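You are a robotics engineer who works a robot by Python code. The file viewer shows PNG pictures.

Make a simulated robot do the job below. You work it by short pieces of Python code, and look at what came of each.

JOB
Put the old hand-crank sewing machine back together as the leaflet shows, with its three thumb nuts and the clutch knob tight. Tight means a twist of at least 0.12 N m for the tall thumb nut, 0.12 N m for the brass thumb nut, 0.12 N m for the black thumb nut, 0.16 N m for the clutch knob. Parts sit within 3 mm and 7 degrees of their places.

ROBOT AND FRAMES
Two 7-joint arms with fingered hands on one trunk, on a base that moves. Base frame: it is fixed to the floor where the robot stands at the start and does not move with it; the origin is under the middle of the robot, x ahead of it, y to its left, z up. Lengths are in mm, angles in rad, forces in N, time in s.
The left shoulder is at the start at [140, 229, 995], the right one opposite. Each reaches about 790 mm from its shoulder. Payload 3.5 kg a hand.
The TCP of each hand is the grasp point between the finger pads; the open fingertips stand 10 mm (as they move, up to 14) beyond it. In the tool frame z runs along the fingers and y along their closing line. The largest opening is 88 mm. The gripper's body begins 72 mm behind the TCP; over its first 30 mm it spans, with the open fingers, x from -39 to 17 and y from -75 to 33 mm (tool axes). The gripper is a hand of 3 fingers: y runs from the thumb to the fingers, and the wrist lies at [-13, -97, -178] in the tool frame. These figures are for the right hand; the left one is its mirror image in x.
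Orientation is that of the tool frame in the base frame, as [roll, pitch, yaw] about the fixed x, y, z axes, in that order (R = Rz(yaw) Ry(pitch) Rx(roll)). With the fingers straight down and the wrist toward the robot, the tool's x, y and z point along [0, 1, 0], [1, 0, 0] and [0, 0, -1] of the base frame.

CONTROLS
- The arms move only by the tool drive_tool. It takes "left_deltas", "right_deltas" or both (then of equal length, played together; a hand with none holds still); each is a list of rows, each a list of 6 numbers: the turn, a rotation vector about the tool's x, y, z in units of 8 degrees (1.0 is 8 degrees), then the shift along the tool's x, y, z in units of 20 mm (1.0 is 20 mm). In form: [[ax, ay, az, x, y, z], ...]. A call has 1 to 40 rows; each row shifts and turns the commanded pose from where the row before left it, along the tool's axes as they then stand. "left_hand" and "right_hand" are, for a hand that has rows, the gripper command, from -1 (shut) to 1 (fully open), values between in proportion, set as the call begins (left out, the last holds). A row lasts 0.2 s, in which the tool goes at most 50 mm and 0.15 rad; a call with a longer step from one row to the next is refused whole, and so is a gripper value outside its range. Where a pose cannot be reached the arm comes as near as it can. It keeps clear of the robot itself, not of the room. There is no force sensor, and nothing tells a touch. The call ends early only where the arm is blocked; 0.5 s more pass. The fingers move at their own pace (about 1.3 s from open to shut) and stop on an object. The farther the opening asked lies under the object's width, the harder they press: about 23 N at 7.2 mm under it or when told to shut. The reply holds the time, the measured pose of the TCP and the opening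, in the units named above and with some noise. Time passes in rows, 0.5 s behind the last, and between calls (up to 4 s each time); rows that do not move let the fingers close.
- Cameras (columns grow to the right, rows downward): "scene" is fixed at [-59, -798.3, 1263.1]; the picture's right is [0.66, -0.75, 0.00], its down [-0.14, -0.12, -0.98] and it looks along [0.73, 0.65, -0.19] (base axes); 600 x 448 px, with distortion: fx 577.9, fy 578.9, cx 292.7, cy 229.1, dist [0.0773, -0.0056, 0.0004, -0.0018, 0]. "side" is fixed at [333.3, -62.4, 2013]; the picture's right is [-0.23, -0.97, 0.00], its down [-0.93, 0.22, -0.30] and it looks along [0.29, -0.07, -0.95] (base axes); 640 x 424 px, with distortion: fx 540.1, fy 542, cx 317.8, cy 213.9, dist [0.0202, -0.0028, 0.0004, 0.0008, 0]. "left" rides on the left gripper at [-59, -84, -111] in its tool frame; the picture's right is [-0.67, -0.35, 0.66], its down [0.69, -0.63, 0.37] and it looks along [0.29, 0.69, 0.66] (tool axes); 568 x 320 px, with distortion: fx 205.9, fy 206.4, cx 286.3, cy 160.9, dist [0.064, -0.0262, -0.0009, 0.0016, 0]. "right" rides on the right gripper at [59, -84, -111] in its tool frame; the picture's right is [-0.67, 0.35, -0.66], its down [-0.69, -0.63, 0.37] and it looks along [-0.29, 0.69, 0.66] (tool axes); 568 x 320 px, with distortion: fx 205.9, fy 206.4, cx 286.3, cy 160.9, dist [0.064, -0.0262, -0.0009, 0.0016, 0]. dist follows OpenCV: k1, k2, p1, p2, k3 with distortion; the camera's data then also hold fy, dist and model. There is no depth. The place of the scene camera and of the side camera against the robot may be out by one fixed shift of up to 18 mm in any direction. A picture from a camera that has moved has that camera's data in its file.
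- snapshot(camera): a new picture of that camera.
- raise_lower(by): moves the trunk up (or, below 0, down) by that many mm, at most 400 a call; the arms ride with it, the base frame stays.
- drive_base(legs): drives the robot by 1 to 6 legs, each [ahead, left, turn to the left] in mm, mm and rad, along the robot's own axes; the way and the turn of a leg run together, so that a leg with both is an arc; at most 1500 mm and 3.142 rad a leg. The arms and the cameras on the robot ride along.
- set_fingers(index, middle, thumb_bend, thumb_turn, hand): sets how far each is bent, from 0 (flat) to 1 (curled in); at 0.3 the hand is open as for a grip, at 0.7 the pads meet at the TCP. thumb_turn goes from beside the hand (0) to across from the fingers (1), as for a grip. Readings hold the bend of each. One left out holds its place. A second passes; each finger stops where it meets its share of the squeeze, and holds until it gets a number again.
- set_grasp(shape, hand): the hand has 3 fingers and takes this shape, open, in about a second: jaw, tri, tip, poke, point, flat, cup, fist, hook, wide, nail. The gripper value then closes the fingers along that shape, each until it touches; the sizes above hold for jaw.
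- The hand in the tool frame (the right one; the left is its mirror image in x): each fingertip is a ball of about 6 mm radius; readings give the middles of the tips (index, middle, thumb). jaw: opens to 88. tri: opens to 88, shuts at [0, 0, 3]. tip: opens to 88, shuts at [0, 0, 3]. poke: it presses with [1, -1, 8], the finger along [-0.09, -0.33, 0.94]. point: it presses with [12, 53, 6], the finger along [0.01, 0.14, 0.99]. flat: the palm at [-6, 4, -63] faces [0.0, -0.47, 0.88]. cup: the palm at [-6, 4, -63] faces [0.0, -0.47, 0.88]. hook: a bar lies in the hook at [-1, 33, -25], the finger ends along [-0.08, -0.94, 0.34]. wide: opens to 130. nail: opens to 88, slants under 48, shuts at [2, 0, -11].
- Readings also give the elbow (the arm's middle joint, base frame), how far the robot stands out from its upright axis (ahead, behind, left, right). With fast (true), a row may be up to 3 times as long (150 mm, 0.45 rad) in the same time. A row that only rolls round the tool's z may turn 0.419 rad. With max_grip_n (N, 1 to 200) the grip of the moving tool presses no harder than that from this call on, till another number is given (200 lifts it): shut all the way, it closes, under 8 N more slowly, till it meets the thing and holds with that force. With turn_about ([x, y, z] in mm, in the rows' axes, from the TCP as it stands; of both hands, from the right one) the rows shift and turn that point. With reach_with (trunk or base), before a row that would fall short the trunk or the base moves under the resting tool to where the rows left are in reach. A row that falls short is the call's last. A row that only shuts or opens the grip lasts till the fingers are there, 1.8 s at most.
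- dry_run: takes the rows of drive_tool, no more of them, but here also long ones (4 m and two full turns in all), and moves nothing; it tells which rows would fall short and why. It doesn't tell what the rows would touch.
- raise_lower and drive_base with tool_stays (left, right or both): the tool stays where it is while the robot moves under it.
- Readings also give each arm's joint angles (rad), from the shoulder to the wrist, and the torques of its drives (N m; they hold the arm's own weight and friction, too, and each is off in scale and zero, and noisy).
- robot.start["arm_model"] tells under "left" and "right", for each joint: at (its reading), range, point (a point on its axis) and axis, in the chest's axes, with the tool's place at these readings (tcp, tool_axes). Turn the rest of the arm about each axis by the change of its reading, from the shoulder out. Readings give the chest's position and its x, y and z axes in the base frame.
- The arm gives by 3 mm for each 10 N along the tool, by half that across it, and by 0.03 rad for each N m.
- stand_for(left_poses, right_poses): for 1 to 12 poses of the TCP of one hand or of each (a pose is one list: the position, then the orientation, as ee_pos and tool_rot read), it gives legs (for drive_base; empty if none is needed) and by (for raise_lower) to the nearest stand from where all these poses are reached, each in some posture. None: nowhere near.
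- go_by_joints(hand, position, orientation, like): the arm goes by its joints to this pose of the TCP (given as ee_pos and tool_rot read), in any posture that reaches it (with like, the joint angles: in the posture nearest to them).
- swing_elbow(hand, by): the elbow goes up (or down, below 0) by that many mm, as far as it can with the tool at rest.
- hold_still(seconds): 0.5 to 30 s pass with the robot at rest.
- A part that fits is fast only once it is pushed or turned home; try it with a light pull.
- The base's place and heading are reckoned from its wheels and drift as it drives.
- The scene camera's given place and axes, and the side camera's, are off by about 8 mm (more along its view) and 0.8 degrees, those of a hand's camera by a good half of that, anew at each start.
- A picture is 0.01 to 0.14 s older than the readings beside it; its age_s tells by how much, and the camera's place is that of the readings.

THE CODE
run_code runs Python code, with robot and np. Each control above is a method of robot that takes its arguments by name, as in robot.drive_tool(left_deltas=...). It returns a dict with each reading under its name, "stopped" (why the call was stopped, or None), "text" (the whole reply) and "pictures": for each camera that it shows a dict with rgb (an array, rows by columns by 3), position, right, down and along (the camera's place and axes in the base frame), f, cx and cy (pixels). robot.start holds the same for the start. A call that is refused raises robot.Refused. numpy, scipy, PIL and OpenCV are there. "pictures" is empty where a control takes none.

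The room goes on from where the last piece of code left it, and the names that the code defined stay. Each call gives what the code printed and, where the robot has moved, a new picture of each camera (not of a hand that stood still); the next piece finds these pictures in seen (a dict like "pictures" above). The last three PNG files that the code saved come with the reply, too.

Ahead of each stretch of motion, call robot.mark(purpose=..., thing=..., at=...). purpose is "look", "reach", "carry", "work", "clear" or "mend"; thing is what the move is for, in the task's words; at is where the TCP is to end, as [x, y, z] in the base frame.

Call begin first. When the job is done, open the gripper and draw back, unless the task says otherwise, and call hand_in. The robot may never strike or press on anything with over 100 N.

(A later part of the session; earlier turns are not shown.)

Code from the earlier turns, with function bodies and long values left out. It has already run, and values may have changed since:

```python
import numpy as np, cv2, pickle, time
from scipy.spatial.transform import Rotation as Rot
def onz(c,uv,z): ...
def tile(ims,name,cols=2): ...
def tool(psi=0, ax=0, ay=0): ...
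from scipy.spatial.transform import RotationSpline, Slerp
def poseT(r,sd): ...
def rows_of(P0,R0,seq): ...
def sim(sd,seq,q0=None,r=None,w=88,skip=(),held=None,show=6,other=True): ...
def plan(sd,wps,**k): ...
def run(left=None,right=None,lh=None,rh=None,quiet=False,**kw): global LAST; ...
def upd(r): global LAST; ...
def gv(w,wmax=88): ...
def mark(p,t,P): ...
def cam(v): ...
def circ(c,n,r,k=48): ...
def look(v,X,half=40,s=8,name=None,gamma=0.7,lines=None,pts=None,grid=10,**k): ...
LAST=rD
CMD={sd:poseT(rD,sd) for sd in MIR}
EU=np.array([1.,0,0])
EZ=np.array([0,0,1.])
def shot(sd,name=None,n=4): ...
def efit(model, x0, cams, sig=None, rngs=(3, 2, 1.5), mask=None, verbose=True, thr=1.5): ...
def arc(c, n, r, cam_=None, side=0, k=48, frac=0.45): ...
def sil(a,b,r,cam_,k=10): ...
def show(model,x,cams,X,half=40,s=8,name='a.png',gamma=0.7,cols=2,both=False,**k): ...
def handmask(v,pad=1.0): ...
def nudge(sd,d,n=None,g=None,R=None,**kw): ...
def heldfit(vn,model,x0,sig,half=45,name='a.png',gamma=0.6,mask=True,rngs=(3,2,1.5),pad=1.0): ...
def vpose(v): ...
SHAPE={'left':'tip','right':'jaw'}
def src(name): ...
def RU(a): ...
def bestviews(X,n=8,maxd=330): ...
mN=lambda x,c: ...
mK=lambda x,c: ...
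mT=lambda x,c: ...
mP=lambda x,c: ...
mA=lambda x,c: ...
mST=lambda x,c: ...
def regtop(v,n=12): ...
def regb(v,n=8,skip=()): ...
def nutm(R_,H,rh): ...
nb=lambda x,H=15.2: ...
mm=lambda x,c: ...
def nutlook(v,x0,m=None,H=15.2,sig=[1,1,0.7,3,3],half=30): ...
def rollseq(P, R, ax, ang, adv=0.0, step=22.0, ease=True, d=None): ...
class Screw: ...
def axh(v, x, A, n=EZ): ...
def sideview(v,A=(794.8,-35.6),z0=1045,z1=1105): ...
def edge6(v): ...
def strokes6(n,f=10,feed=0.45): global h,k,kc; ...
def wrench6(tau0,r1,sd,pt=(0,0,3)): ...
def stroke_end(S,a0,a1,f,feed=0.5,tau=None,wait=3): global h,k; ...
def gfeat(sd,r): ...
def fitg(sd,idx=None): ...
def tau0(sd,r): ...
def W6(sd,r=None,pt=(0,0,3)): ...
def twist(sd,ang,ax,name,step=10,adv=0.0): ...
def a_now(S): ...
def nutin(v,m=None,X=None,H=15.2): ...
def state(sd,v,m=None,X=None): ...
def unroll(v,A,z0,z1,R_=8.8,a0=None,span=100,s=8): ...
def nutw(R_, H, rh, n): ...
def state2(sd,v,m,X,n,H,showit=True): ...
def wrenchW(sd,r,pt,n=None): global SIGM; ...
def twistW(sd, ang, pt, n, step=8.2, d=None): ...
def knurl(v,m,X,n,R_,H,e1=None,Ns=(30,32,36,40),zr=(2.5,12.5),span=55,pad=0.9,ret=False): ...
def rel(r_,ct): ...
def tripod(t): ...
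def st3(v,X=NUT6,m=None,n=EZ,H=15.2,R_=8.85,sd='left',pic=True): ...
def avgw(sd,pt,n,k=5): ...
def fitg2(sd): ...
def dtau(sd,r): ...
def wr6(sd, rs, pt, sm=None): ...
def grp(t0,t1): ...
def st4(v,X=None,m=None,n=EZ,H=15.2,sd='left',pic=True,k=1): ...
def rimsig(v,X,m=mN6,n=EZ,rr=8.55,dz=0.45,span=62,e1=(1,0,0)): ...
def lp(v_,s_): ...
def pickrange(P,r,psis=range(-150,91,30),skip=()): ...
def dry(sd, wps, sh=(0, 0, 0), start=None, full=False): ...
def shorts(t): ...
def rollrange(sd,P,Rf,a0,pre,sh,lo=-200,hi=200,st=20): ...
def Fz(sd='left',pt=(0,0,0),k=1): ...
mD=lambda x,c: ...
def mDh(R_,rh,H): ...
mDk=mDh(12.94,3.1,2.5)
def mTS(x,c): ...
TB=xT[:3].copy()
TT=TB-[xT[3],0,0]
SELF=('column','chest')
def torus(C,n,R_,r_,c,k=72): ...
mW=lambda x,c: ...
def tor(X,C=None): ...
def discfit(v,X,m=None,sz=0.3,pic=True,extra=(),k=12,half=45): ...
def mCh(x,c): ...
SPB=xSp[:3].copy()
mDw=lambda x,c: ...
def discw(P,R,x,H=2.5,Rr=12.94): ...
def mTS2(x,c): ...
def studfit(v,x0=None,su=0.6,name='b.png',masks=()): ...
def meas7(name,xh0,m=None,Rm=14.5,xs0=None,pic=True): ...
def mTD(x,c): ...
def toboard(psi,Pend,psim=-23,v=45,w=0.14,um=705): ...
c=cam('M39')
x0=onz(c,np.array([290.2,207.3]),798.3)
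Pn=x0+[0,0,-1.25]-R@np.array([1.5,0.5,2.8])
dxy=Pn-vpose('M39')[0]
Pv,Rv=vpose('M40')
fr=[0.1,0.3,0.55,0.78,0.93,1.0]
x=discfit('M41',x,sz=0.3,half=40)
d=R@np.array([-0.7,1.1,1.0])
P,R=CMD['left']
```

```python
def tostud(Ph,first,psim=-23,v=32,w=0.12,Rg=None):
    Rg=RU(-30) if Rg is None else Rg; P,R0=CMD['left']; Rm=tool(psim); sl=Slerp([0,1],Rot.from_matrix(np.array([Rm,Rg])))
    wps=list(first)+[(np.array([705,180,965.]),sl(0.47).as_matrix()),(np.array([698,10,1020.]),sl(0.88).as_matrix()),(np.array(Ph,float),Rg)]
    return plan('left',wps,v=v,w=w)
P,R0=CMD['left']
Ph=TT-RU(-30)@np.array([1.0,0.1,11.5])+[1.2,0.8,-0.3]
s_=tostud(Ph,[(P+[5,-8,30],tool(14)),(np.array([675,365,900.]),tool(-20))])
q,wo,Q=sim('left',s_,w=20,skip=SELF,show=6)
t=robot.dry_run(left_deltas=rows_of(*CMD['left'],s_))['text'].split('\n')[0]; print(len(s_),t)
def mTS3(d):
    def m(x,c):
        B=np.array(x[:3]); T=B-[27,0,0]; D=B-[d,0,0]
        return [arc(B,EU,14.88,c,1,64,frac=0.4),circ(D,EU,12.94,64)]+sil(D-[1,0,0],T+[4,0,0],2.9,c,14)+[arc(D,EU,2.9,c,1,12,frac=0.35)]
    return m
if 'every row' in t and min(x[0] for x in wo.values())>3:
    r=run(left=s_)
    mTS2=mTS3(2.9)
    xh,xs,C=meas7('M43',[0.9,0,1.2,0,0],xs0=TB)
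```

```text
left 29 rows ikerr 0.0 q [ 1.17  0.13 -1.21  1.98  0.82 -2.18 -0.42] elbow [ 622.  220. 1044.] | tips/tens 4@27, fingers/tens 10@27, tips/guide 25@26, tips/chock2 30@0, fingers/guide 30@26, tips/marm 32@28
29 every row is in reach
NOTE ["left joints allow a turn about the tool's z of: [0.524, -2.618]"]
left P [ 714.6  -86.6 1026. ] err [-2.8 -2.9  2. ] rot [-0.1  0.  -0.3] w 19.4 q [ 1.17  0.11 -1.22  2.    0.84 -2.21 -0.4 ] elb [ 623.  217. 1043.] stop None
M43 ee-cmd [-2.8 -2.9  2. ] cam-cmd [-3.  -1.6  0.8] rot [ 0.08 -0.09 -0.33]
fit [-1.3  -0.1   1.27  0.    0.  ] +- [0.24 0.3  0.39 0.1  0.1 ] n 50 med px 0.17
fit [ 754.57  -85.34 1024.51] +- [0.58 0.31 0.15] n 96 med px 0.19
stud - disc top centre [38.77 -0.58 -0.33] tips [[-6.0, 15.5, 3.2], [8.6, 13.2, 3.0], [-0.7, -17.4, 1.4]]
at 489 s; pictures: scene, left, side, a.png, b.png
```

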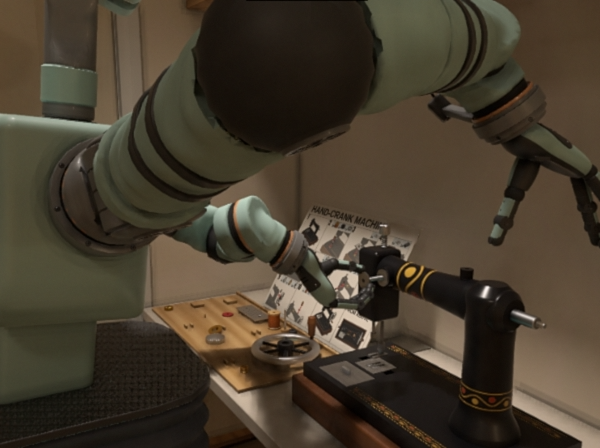

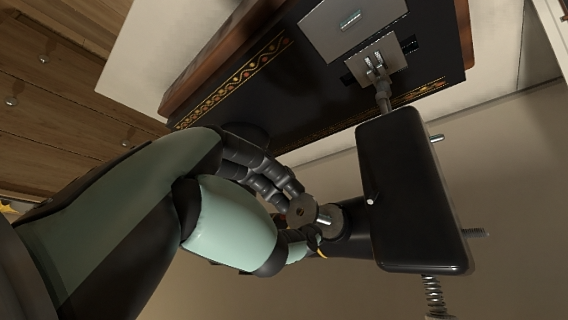

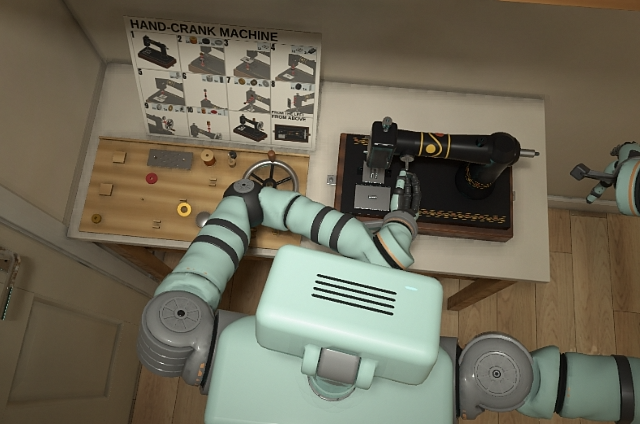

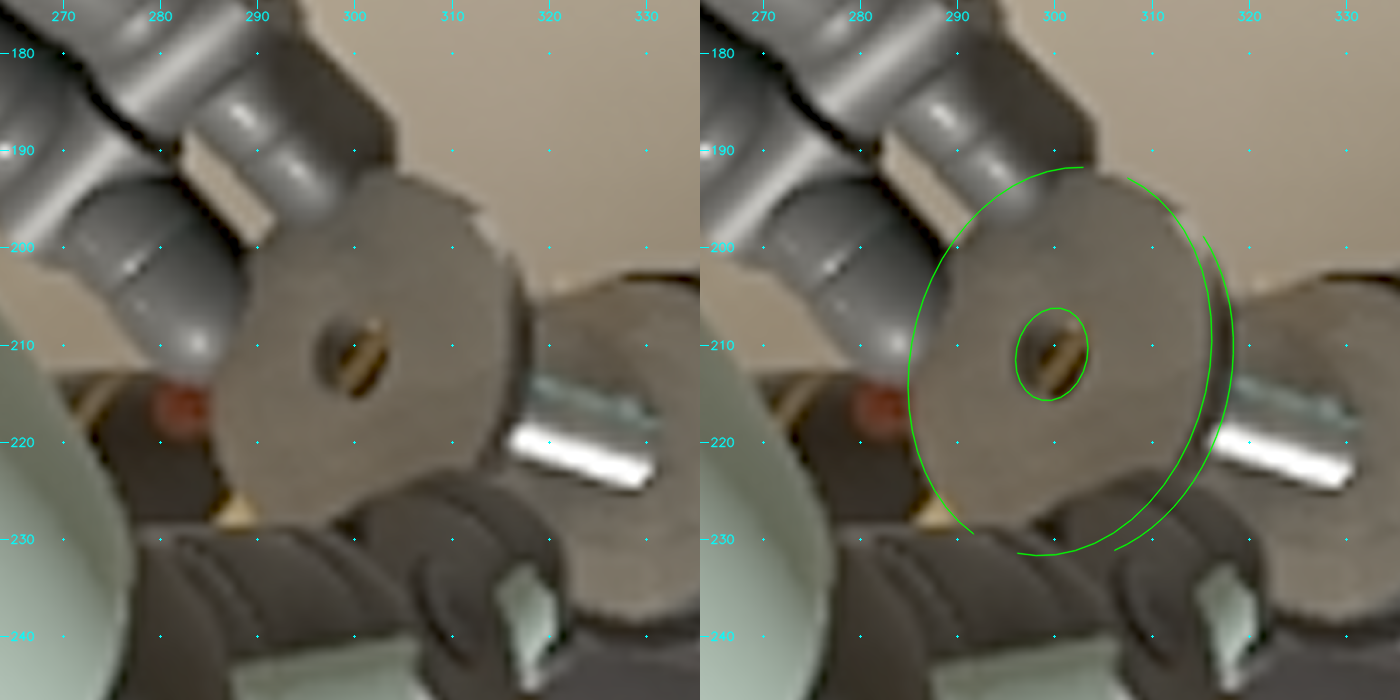

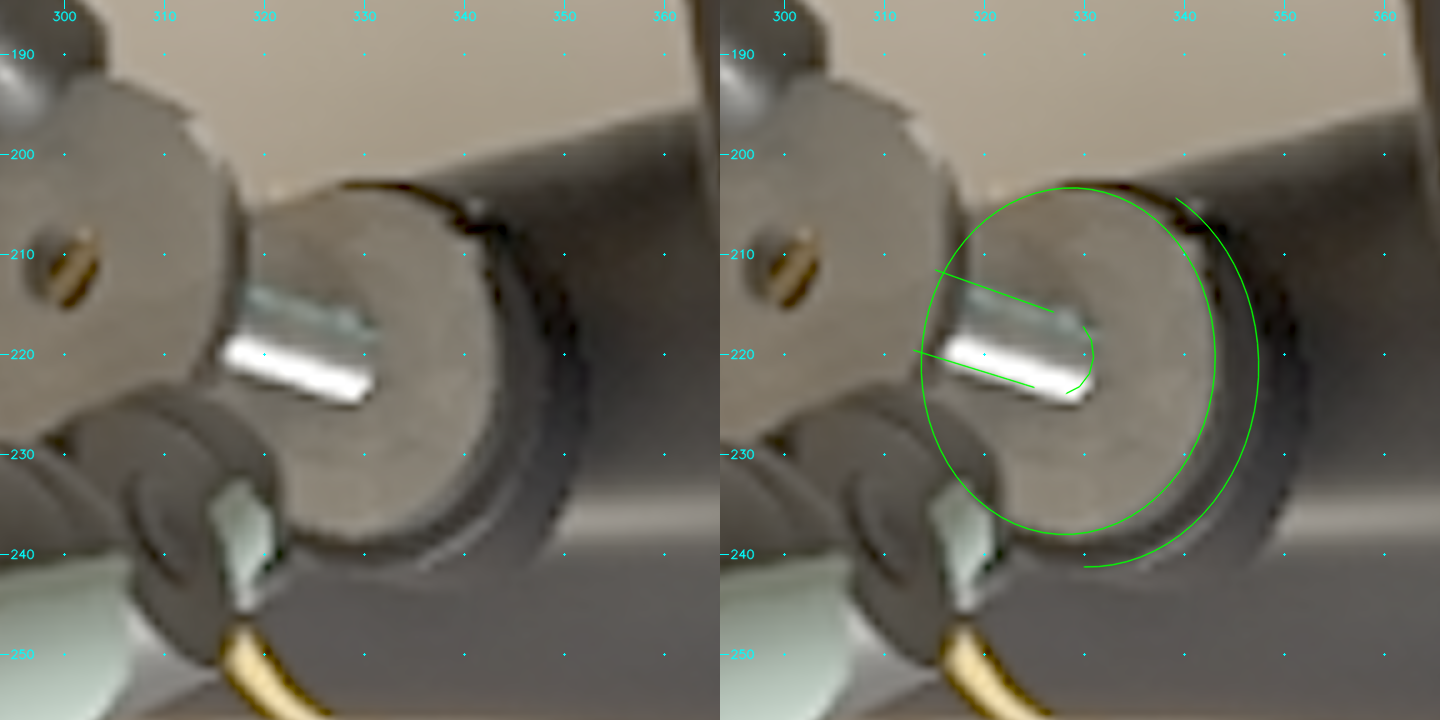

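```python
r=nudge('left',[7.2,-0.6,-0.3],n=2)
xh,xs,C=meas7('M44',xh,xs0=xs)
e=xs-C; gap=e[0]-29.5
if abs(e[1])<1.6 and abs(e[2])<1.6 and gap>0.5:
    P,R=CMD['left']
    r=run(left=[(P+[d,e[1],e[2]],R) for d in (gap*0.5,gap+1,gap+3.5)]); print(Fz())
    xh,xs,C=meas7('M45',xh,xs0=xs)
```

```text
NOTE ["left joints allow a turn about the tool's z of: [0.524, -2.618]"]
left P [ 721.7  -85.8 1025. ] err [-3.  -1.6  1.3] rot [-0.1  0.  -0.3] w 19.3 q [ 1.18  0.13 -1.22  1.98  0.83 -2.18 -0.41] elb [ 625.  221. 1047.] stop None
M44 ee-cmd [-3.  -1.6  1.3] cam-cmd [-3.7 -0.8  0.8] rot [-0.05  0.11 -0.39]
fit [-1.26 -0.06  1.3   0.    0.  ] +- [0.23 0.29 0.39 0.1  0.1 ] n 53 med px 0.13
fit [ 754.52  -84.59 1024.16] +- [0.58 0.32 0.18] n 81 med px 0.24
stud - disc top centre [31.93 -0.23  0.02] tips [[-6.0, 15.5, 3.2], [8.6, 13.2, 3.0], [-0.7, -17.4, 1.4]]
NOTE ["left joints allow a turn about the tool's z of: [1.222, -2.618]"]
left P [ 724.7  -87.  1023.3] err [-5.8 -2.5 -0.4] rot [-0.2 -0.  -0.3] w 19.3 q [ 1.19  0.13 -1.22  1.97  0.83 -2.15 -0.42] elb [ 626.  223. 1048.] stop None
[-2.4 -0.3  1.1]
M45 ee-cmd [-5.8 -2.5 -0.4] cam-cmd [-5.2 -0.3  1. ] rot [-0.07 -0.21 -0.42]
fit [-0.89  0.2   1.18 -0.   -0.  ] +- [0.23 0.29 0.39 0.1  0.1 ] n 49 med px 0.13
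fit [ 754.45  -85.24 1024.41] +- [0.58 0.33 0.18] n 73 med px 0.24
stud - disc top centre [28.21 -0.03  1.03] tips [[-5.6, 14.6, 3.3], [8.6, 13.2, 3.0], [-0.3, -17.0, 1.8]]
at 492 s; pictures: scene, left, side, a.png, b.png
```

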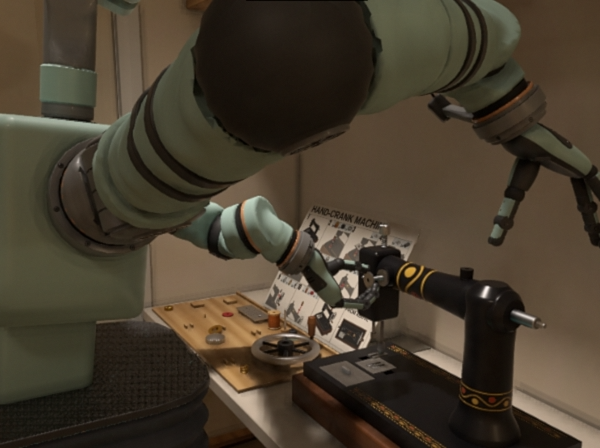

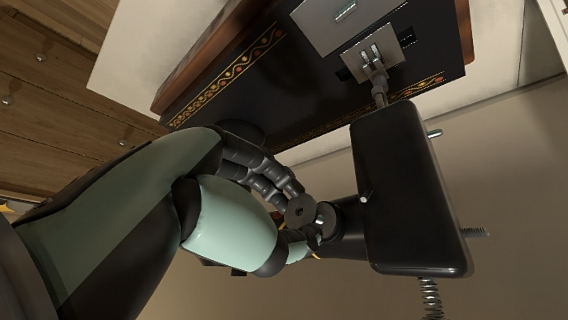

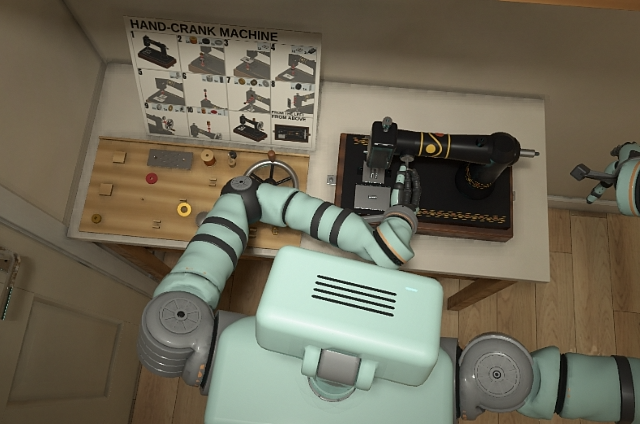

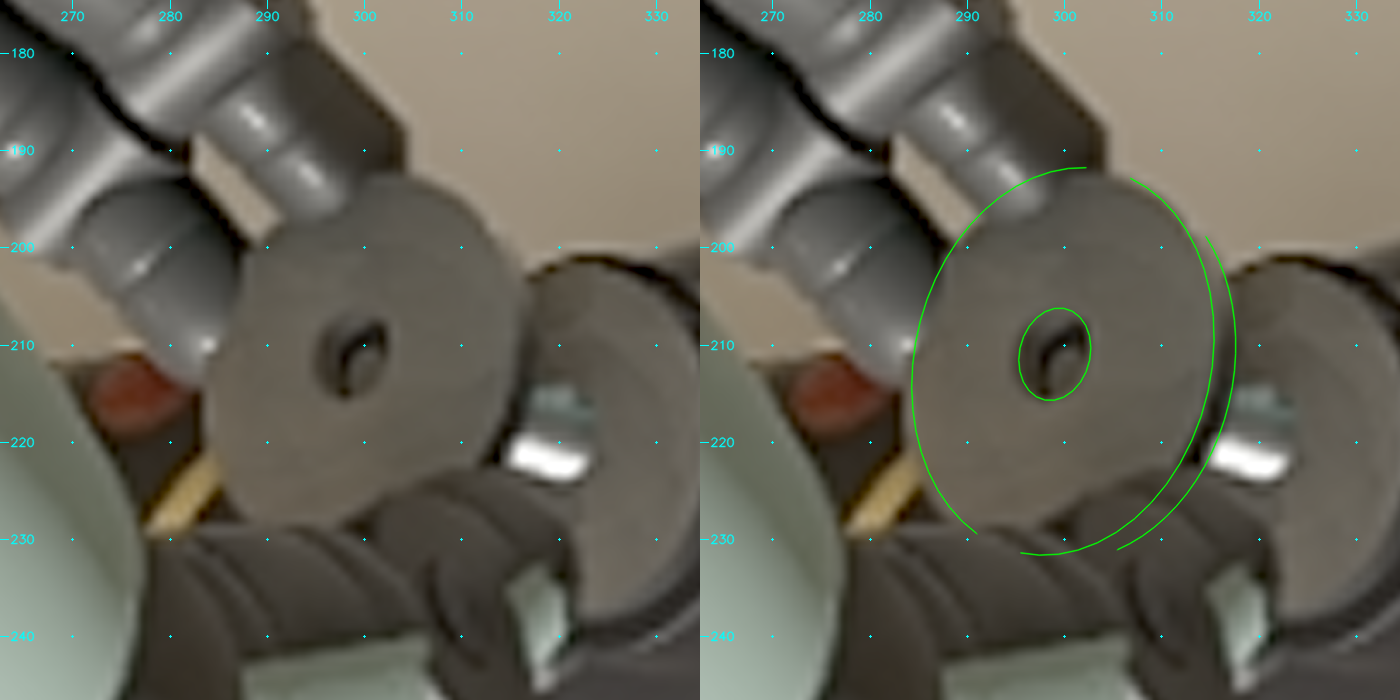

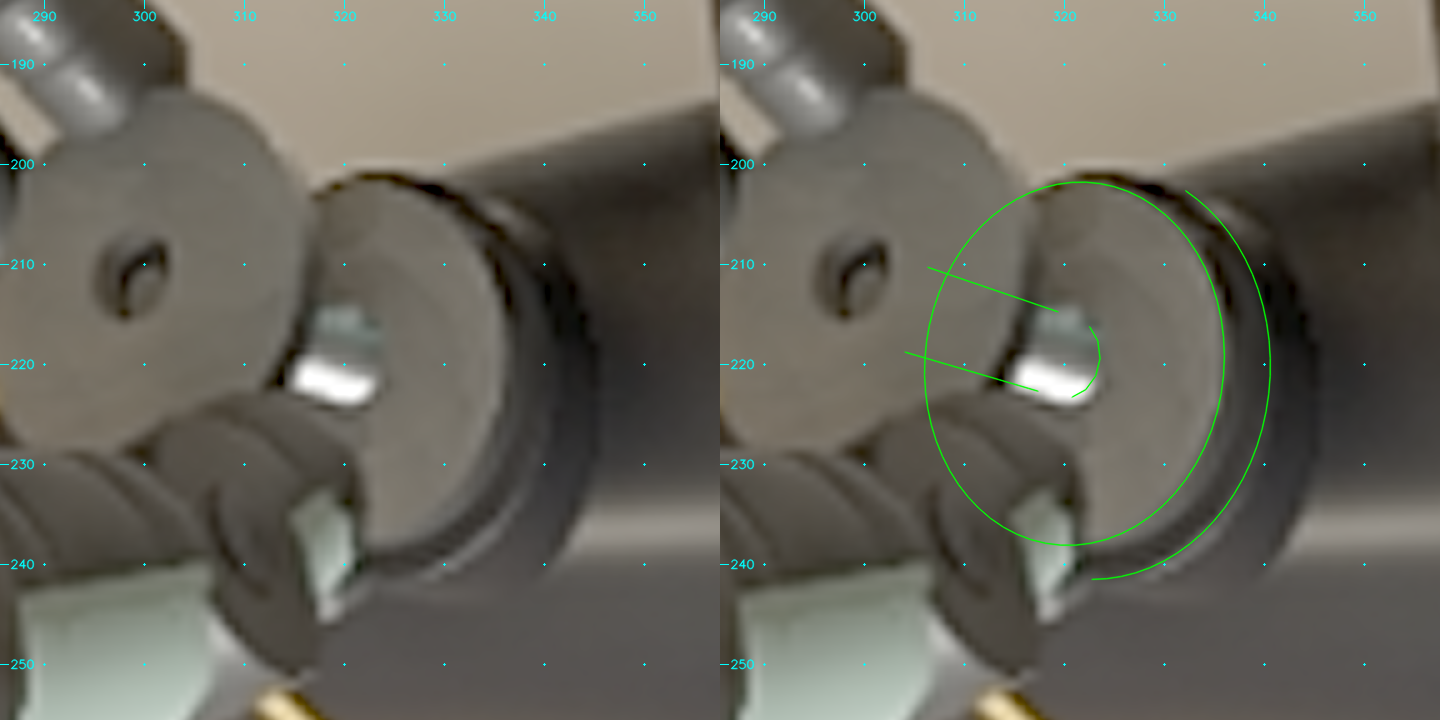

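```python
P,R=CMD['left']
r=run(left=[(P+[-0.4,0,0.8],R),(P+[0,0,1.3],R)]); print(Fz())
xh,xs,C=meas7('M46',xh,xs0=xs)
```

```text
NOTE ["left joints allow a turn about the tool's z of: [1.222, -2.618]"]
left P [ 726.5  -87.1 1024. ] err [-4.  -2.6 -1. ] rot [ 0.1 -0.1 -0.5] w 18.6 q [ 1.19  0.14 -1.21  1.97  0.83 -2.15 -0.43] elb [ 629.  226. 1050.] stop None
[ 0.  -1.9  1. ]
M46 ee-cmd [-4.  -2.6 -1. ] cam-cmd [-2.7  0.3 -0.7] rot [-0.01 -0.11 -0.36]
fit [-1.42 -0.37  1.19 -0.01 -0.  ] +- [0.24 0.29 0.39 0.1  0.1 ] n 53 med px 0.21
fit [ 754.35  -85.23 1023.91] +- [0.58 0.34 0.22] n 68 med px 0.26
stud - disc top centre [25.97 -0.99  0.15] tips [[-4.6, 15.3, 2.9], [8.6, 13.2, 3.0], [-1.5, -17.0, 0.9]]
at 492 s; pictures: scene, side, a.png, b.png
```

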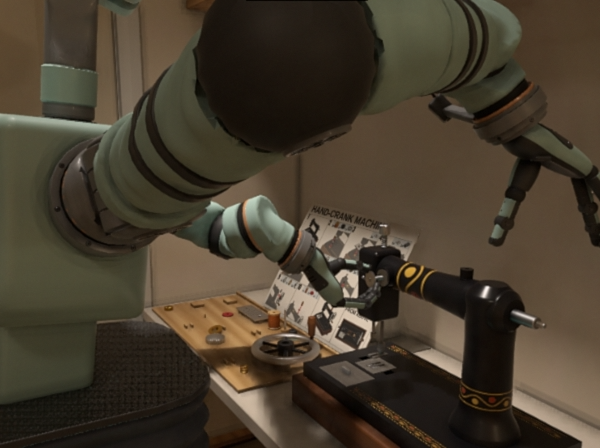

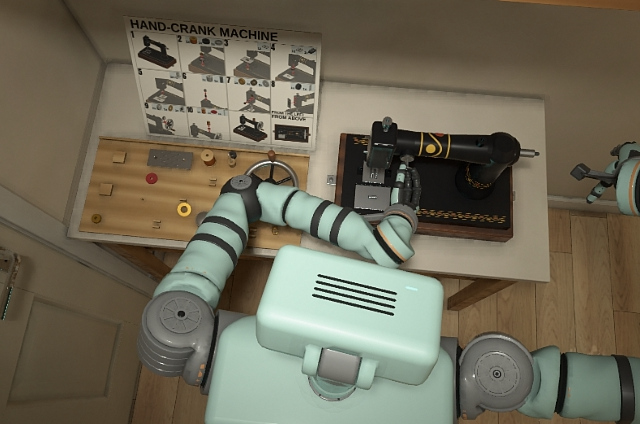

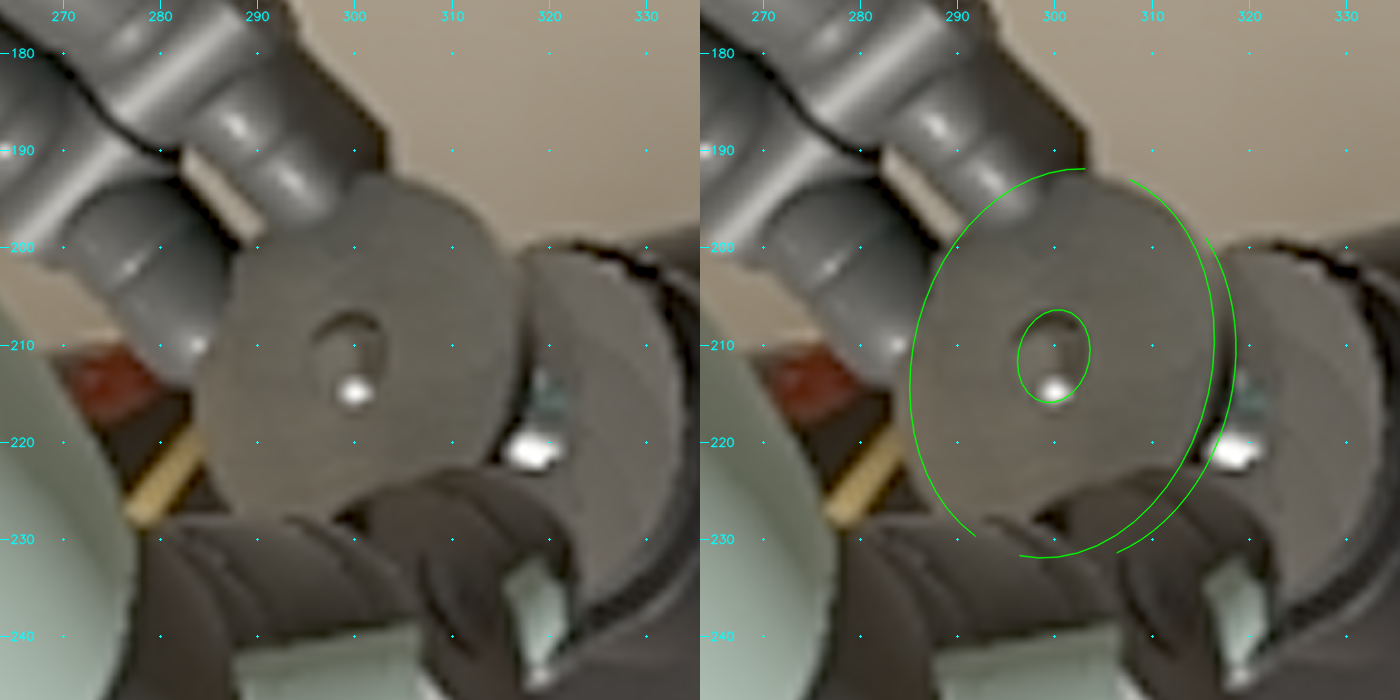

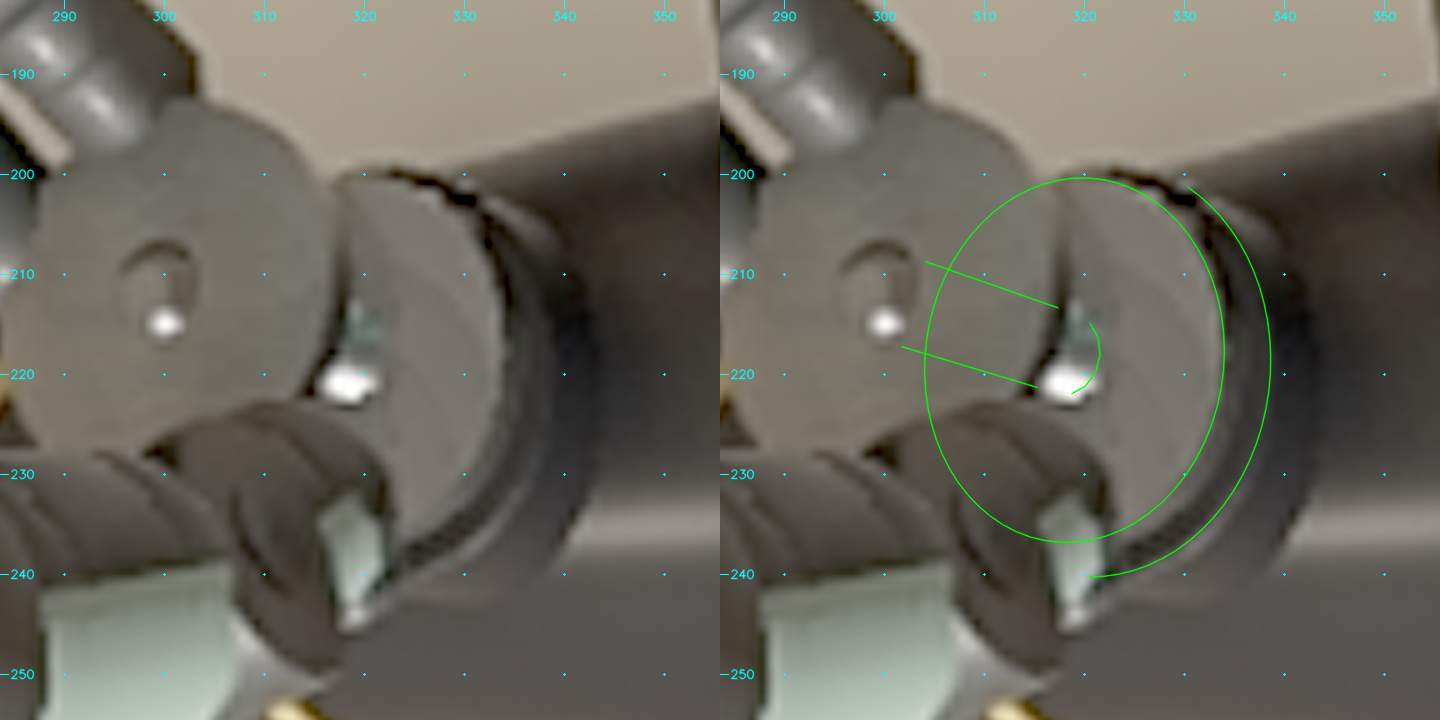

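```python
P,R=CMD['left']
r=run(left=[(P+[2,-0.6,0],R),(P+[5,-0.8,0],R),(P+[7,-0.8,0],R)]); F=Fz(); print(F)
if F[0]>-2.5:
    P,R=CMD['left']; r=run(left=[(P+[d,0,0],R) for d in (4,8,10.5)]); print(Fz())
shot('left','M47',12)
xh=heldfit('M47',mDk,xh,[2,2,1,5,5],half=40)
print(LAST['left_fingertips'], vpose('M47')[0])
```

```text
NOTE ["left joints allow a turn about the tool's z of: [1.222, -2.618]"]
left P [ 736.5  -87.1 1024. ] err [-1.1 -1.8 -1. ] rot [-0.  -0.1 -0.5] w 17.6 q [ 1.21  0.15 -1.21  1.95  0.82 -2.11 -0.44] elb [ 633.  225. 1054.] stop None
[-0.7  0.5  0.6]
NOTE ["left joints allow a turn about the tool's z of: [1.396, -2.618]"]
left P [ 744.4  -87.5 1025.8] err [-3.7 -2.2  0.8] rot [-0.1  0.  -0.4] w 17.4 q [ 1.23  0.16 -1.21  1.93  0.82 -2.06 -0.47] elb [ 633.  228. 1060.] stop None
[-3.1  2.2 -0.1]
M47 ee-cmd [-3.7 -2.2  0.8] cam-cmd [-2.5 -1.1  0.7] rot [-0.08 -0.06 -0.38]
fit [-1.28  0.41  0.91 -0.46  1.92] +- [0.47 0.65 0.91 2.64 3.56] n 45 med px 0.28
[[-5.5, 14.6, 4.1], [8.6, 13.2, 3.0], [0.2, -17.5, 1.9]] [ 744.97  -86.96 1025.75]
at 494 s; pictures: scene, left, side, a.png
```

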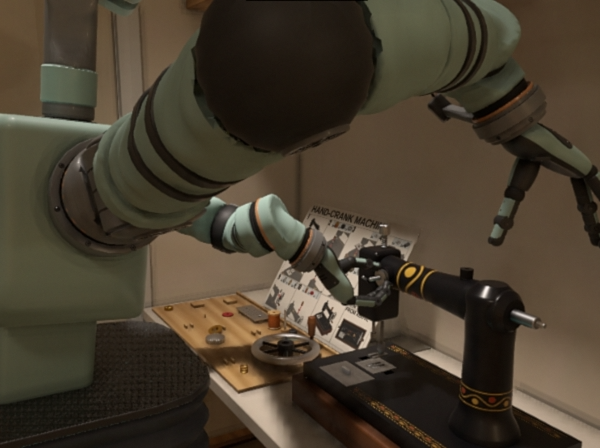

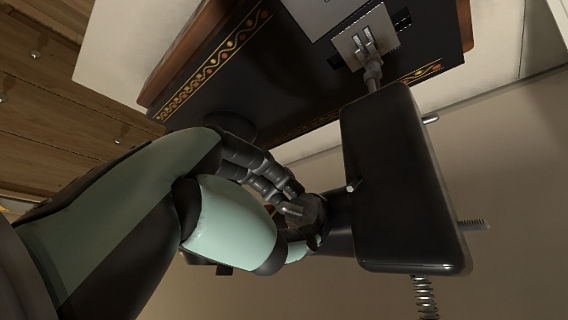

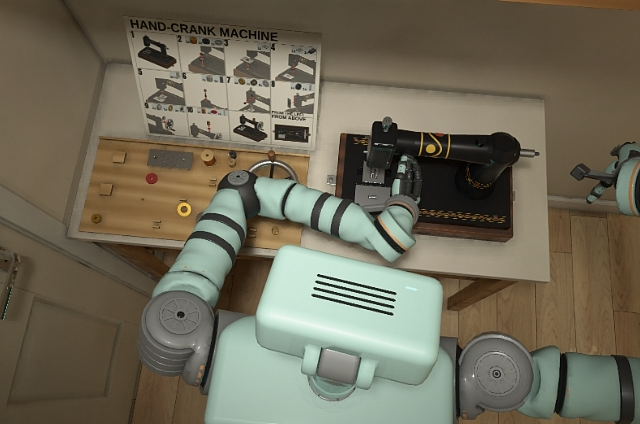

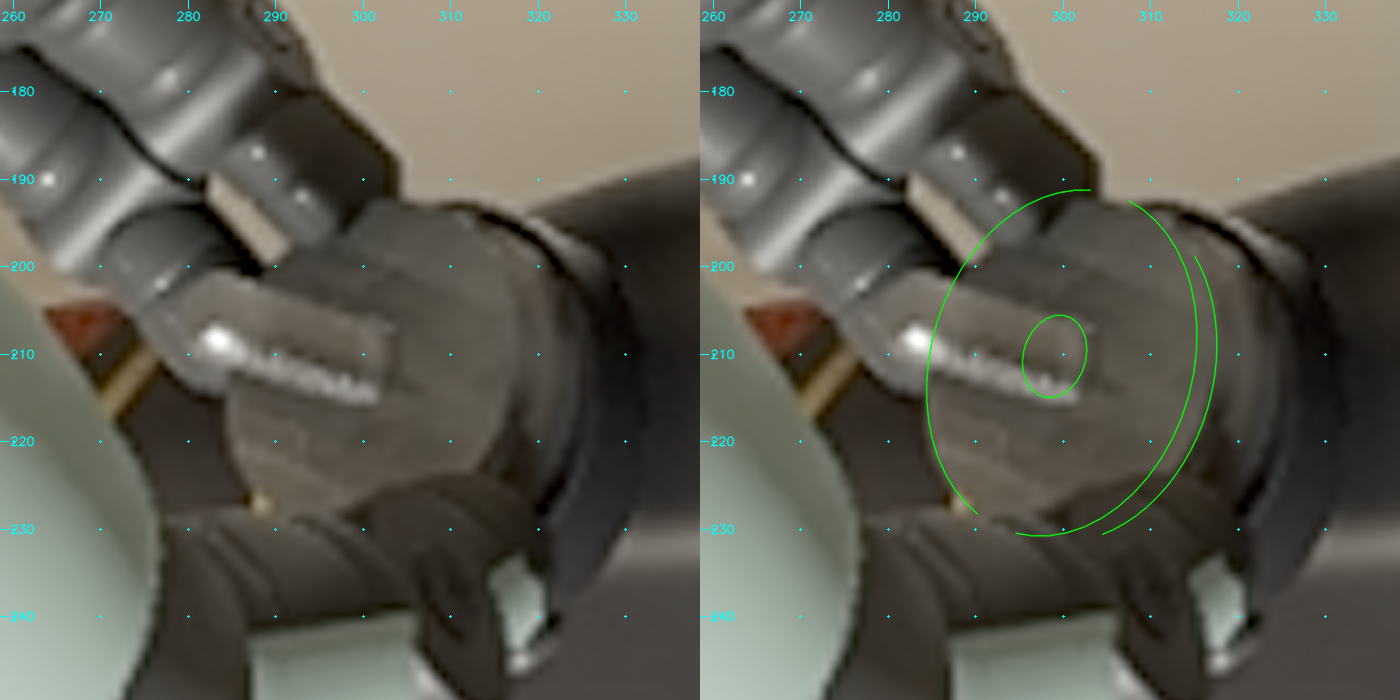

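```python
mark('work','second tension disc',TB+[-14.5,0,0])
P,R=CMD['left']
r=run(left=[(P+[-1,0,0],R)],lh=gv(31),max_grip_n=30,quiet=True)
P1=P+R@np.array([-2.0,0.5,-12.0])
r=run(left=[(P+R@np.array([-1,0.2,-6.]),R),(P1,R)],quiet=True)
r=run(left=[(P1,R)],lh=gv(7.5)); print(r['left_fingertips'],Fz())
u0=poseT(LAST,'left')[0][0]; dd=739.9-u0+5
r=run(left=[(P1+[dd*f,0,0],R) for f in (0.4,0.8,1)]); print(r['left_fingertips'],Fz())
shot('left','M48',8); c=cam('M48'); look(c,TB+[-5,0,0],45,9,'a.png',0.5,[circ(TB-[5.6,0,0],EU,12.94,48)])
```

```text
NOTE ["left joints allow a turn about the tool's z of: [1.396, -2.618]"]
NOTE ["left joints allow a turn about the tool's z of: [1.222, -2.618]"]
NOTE ["left joints allow a turn about the tool's z of: [1.222, -2.618]"]
left P [ 732.   -87.2 1023.1] err [-4.1 -3.4 -0.5] rot [-0.1  0.  -0.2] w 9.3 q [ 1.2   0.14 -1.22  1.96  0.82 -2.12 -0.44] elb [ 632.  224. 1052.] stop None
[[-5.2, 10.2, 3.0], [8.9, 9.6, 3.0], [-0.3, -10.1, 2.5]] [ 0.3 -0.4  0.5]
NOTE ["left joints allow a turn about the tool's z of: [1.396, -2.618]"]
left P [ 739.7  -85.7 1023.6] err [-9.2 -1.9  0. ] rot [-0.1  0.3 -0.6] w 8.3 q [ 1.22  0.16 -1.21  1.94  0.82 -2.06 -0.47] elb [ 634.  228. 1055.] stop None
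[[-5.1, 8.4, 3.0], [9.1, 8.5, 3.7], [0.3, -11.4, 3.1]] [-12.5  -0.4  -1.6]
M48 ee-cmd [-9.2 -1.9  0. ] cam-cmd [-9.1 -1.8  0.5] rot [-0.11  0.27 -0.47]
at 499 s; pictures: scene, left, side, a.png
```

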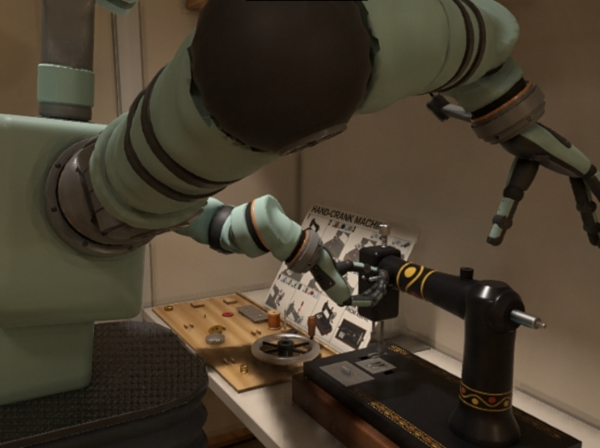

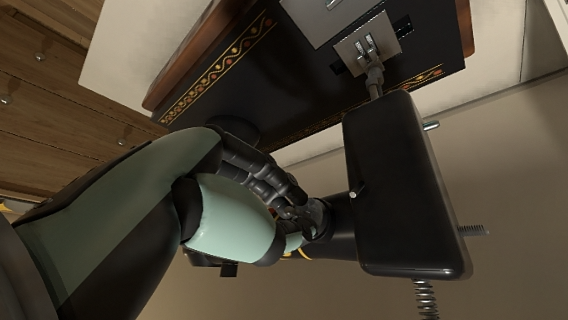

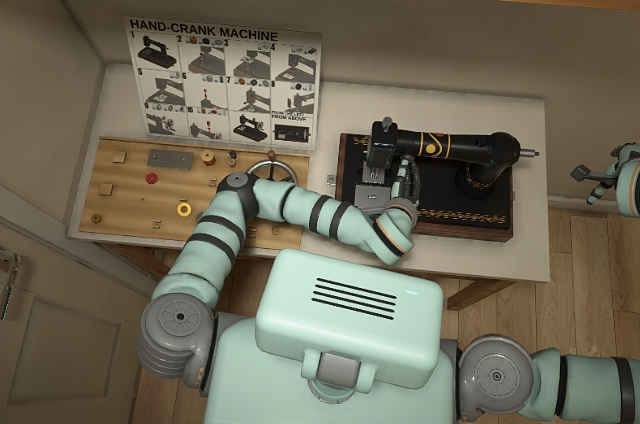

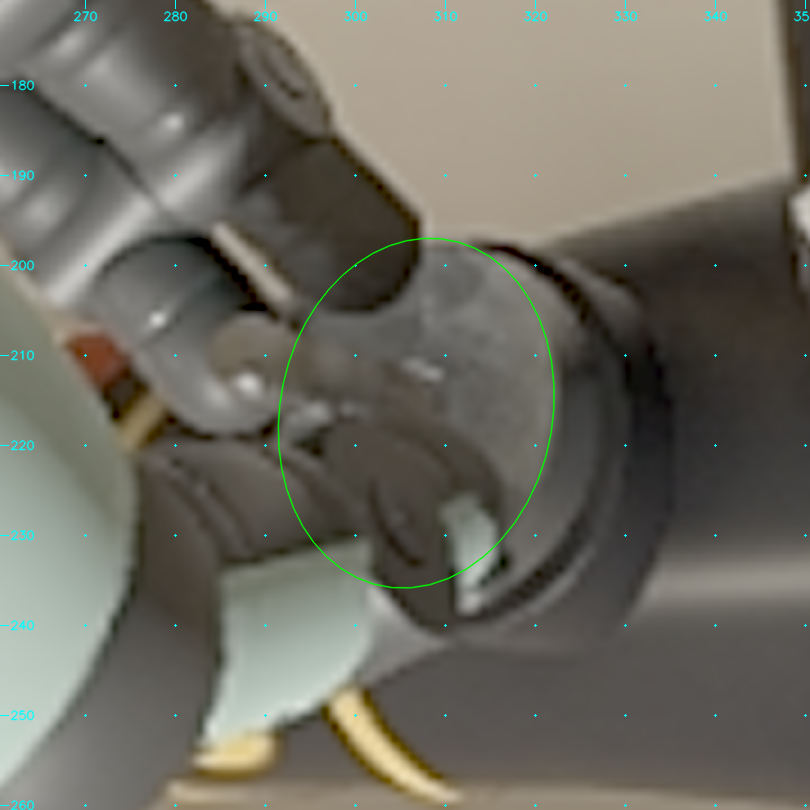

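```python
P,R0=CMD['left']
mark('clear','second tension disc',[712,-84,1024])
r=run(left=[(np.array([u,P[1],P[2]]),R0) for u in (744,736,724,714,711)],lh=gv(26))
shot('left','M49',12); c=cam('M49'); c['mask']=handmask('M49',0.9)
x=efit(mTD,[*TB,5.6],[c],[0.7,2,2,2],(3,2,1.5),thr=0.8); show(mTD,x,[c],TB-[8,0,0],36,10,'a.png',0.5,both=True)
bv=bestviews(SPB,6,300); print(bv); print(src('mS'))
ims=[look(cam(b[1]),SPB-[0,0,5],24,14,None,0.7,[circ(SPB,EZ,7.75,32)]) for b in bv[:6]]
tile(ims,'b.png',3)
```

```text
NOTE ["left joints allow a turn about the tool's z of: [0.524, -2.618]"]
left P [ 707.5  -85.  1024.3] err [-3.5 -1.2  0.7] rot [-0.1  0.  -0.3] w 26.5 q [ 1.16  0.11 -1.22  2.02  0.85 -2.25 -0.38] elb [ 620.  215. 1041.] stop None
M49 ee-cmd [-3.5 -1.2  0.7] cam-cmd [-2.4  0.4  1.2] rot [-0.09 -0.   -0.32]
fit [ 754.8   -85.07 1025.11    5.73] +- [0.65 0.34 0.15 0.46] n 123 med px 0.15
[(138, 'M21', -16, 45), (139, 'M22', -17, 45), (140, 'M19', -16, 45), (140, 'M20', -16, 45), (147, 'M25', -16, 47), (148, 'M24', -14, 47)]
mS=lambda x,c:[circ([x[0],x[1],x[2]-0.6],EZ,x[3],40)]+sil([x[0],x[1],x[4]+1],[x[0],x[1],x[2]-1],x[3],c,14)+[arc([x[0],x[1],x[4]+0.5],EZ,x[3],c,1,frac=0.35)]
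at 500 s; pictures: scene, left, side, a.png
```

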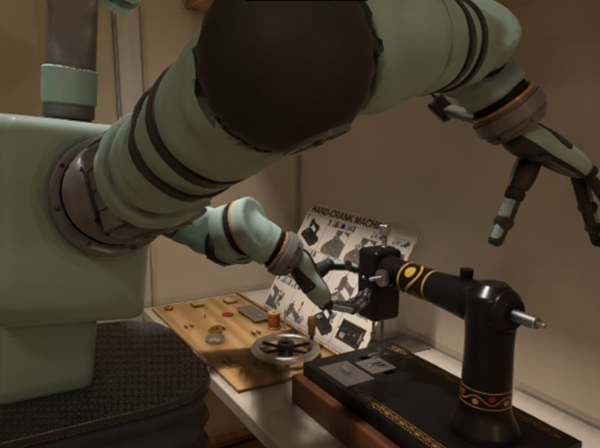

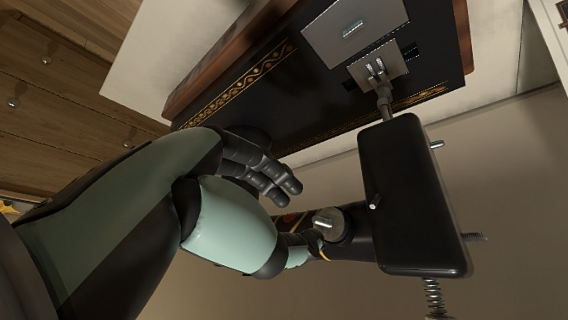

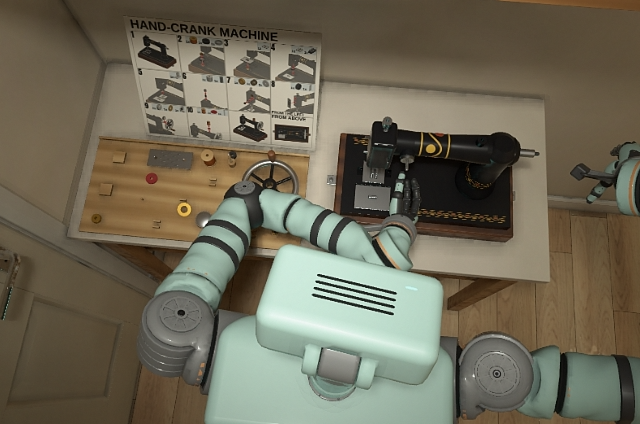

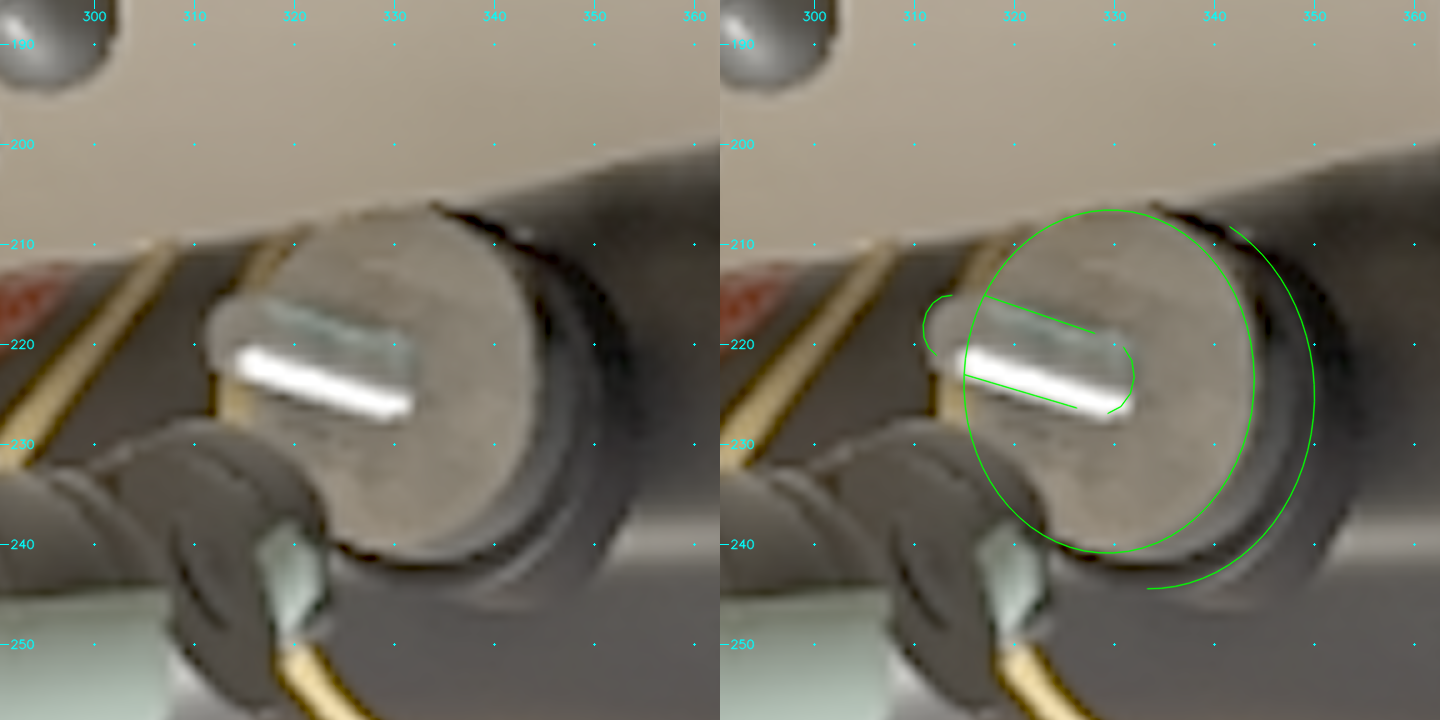

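```python
ks=['M21','M23','M26','M12']
ims=[look(cam(k),SPB-[0,0,5],22,11,None,0.7) for k in ks]
BN=np.array([635.8,602.7,794.5]); bv=bestviews(BN,8,400); print(bv)
ims+=[look(cam(b[1]),BN,22,11,None,0.7) for b in bv[:8]]
tile(ims,'a.png',4)
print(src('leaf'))
```

```text
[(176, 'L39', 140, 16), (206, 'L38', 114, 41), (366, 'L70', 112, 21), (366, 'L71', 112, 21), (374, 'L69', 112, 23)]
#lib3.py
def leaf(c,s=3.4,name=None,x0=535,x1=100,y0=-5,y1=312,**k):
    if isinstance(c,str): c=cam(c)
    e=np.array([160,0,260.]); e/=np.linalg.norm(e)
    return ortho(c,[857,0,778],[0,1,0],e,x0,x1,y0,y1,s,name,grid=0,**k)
at 500 s; pictures: a.png
```

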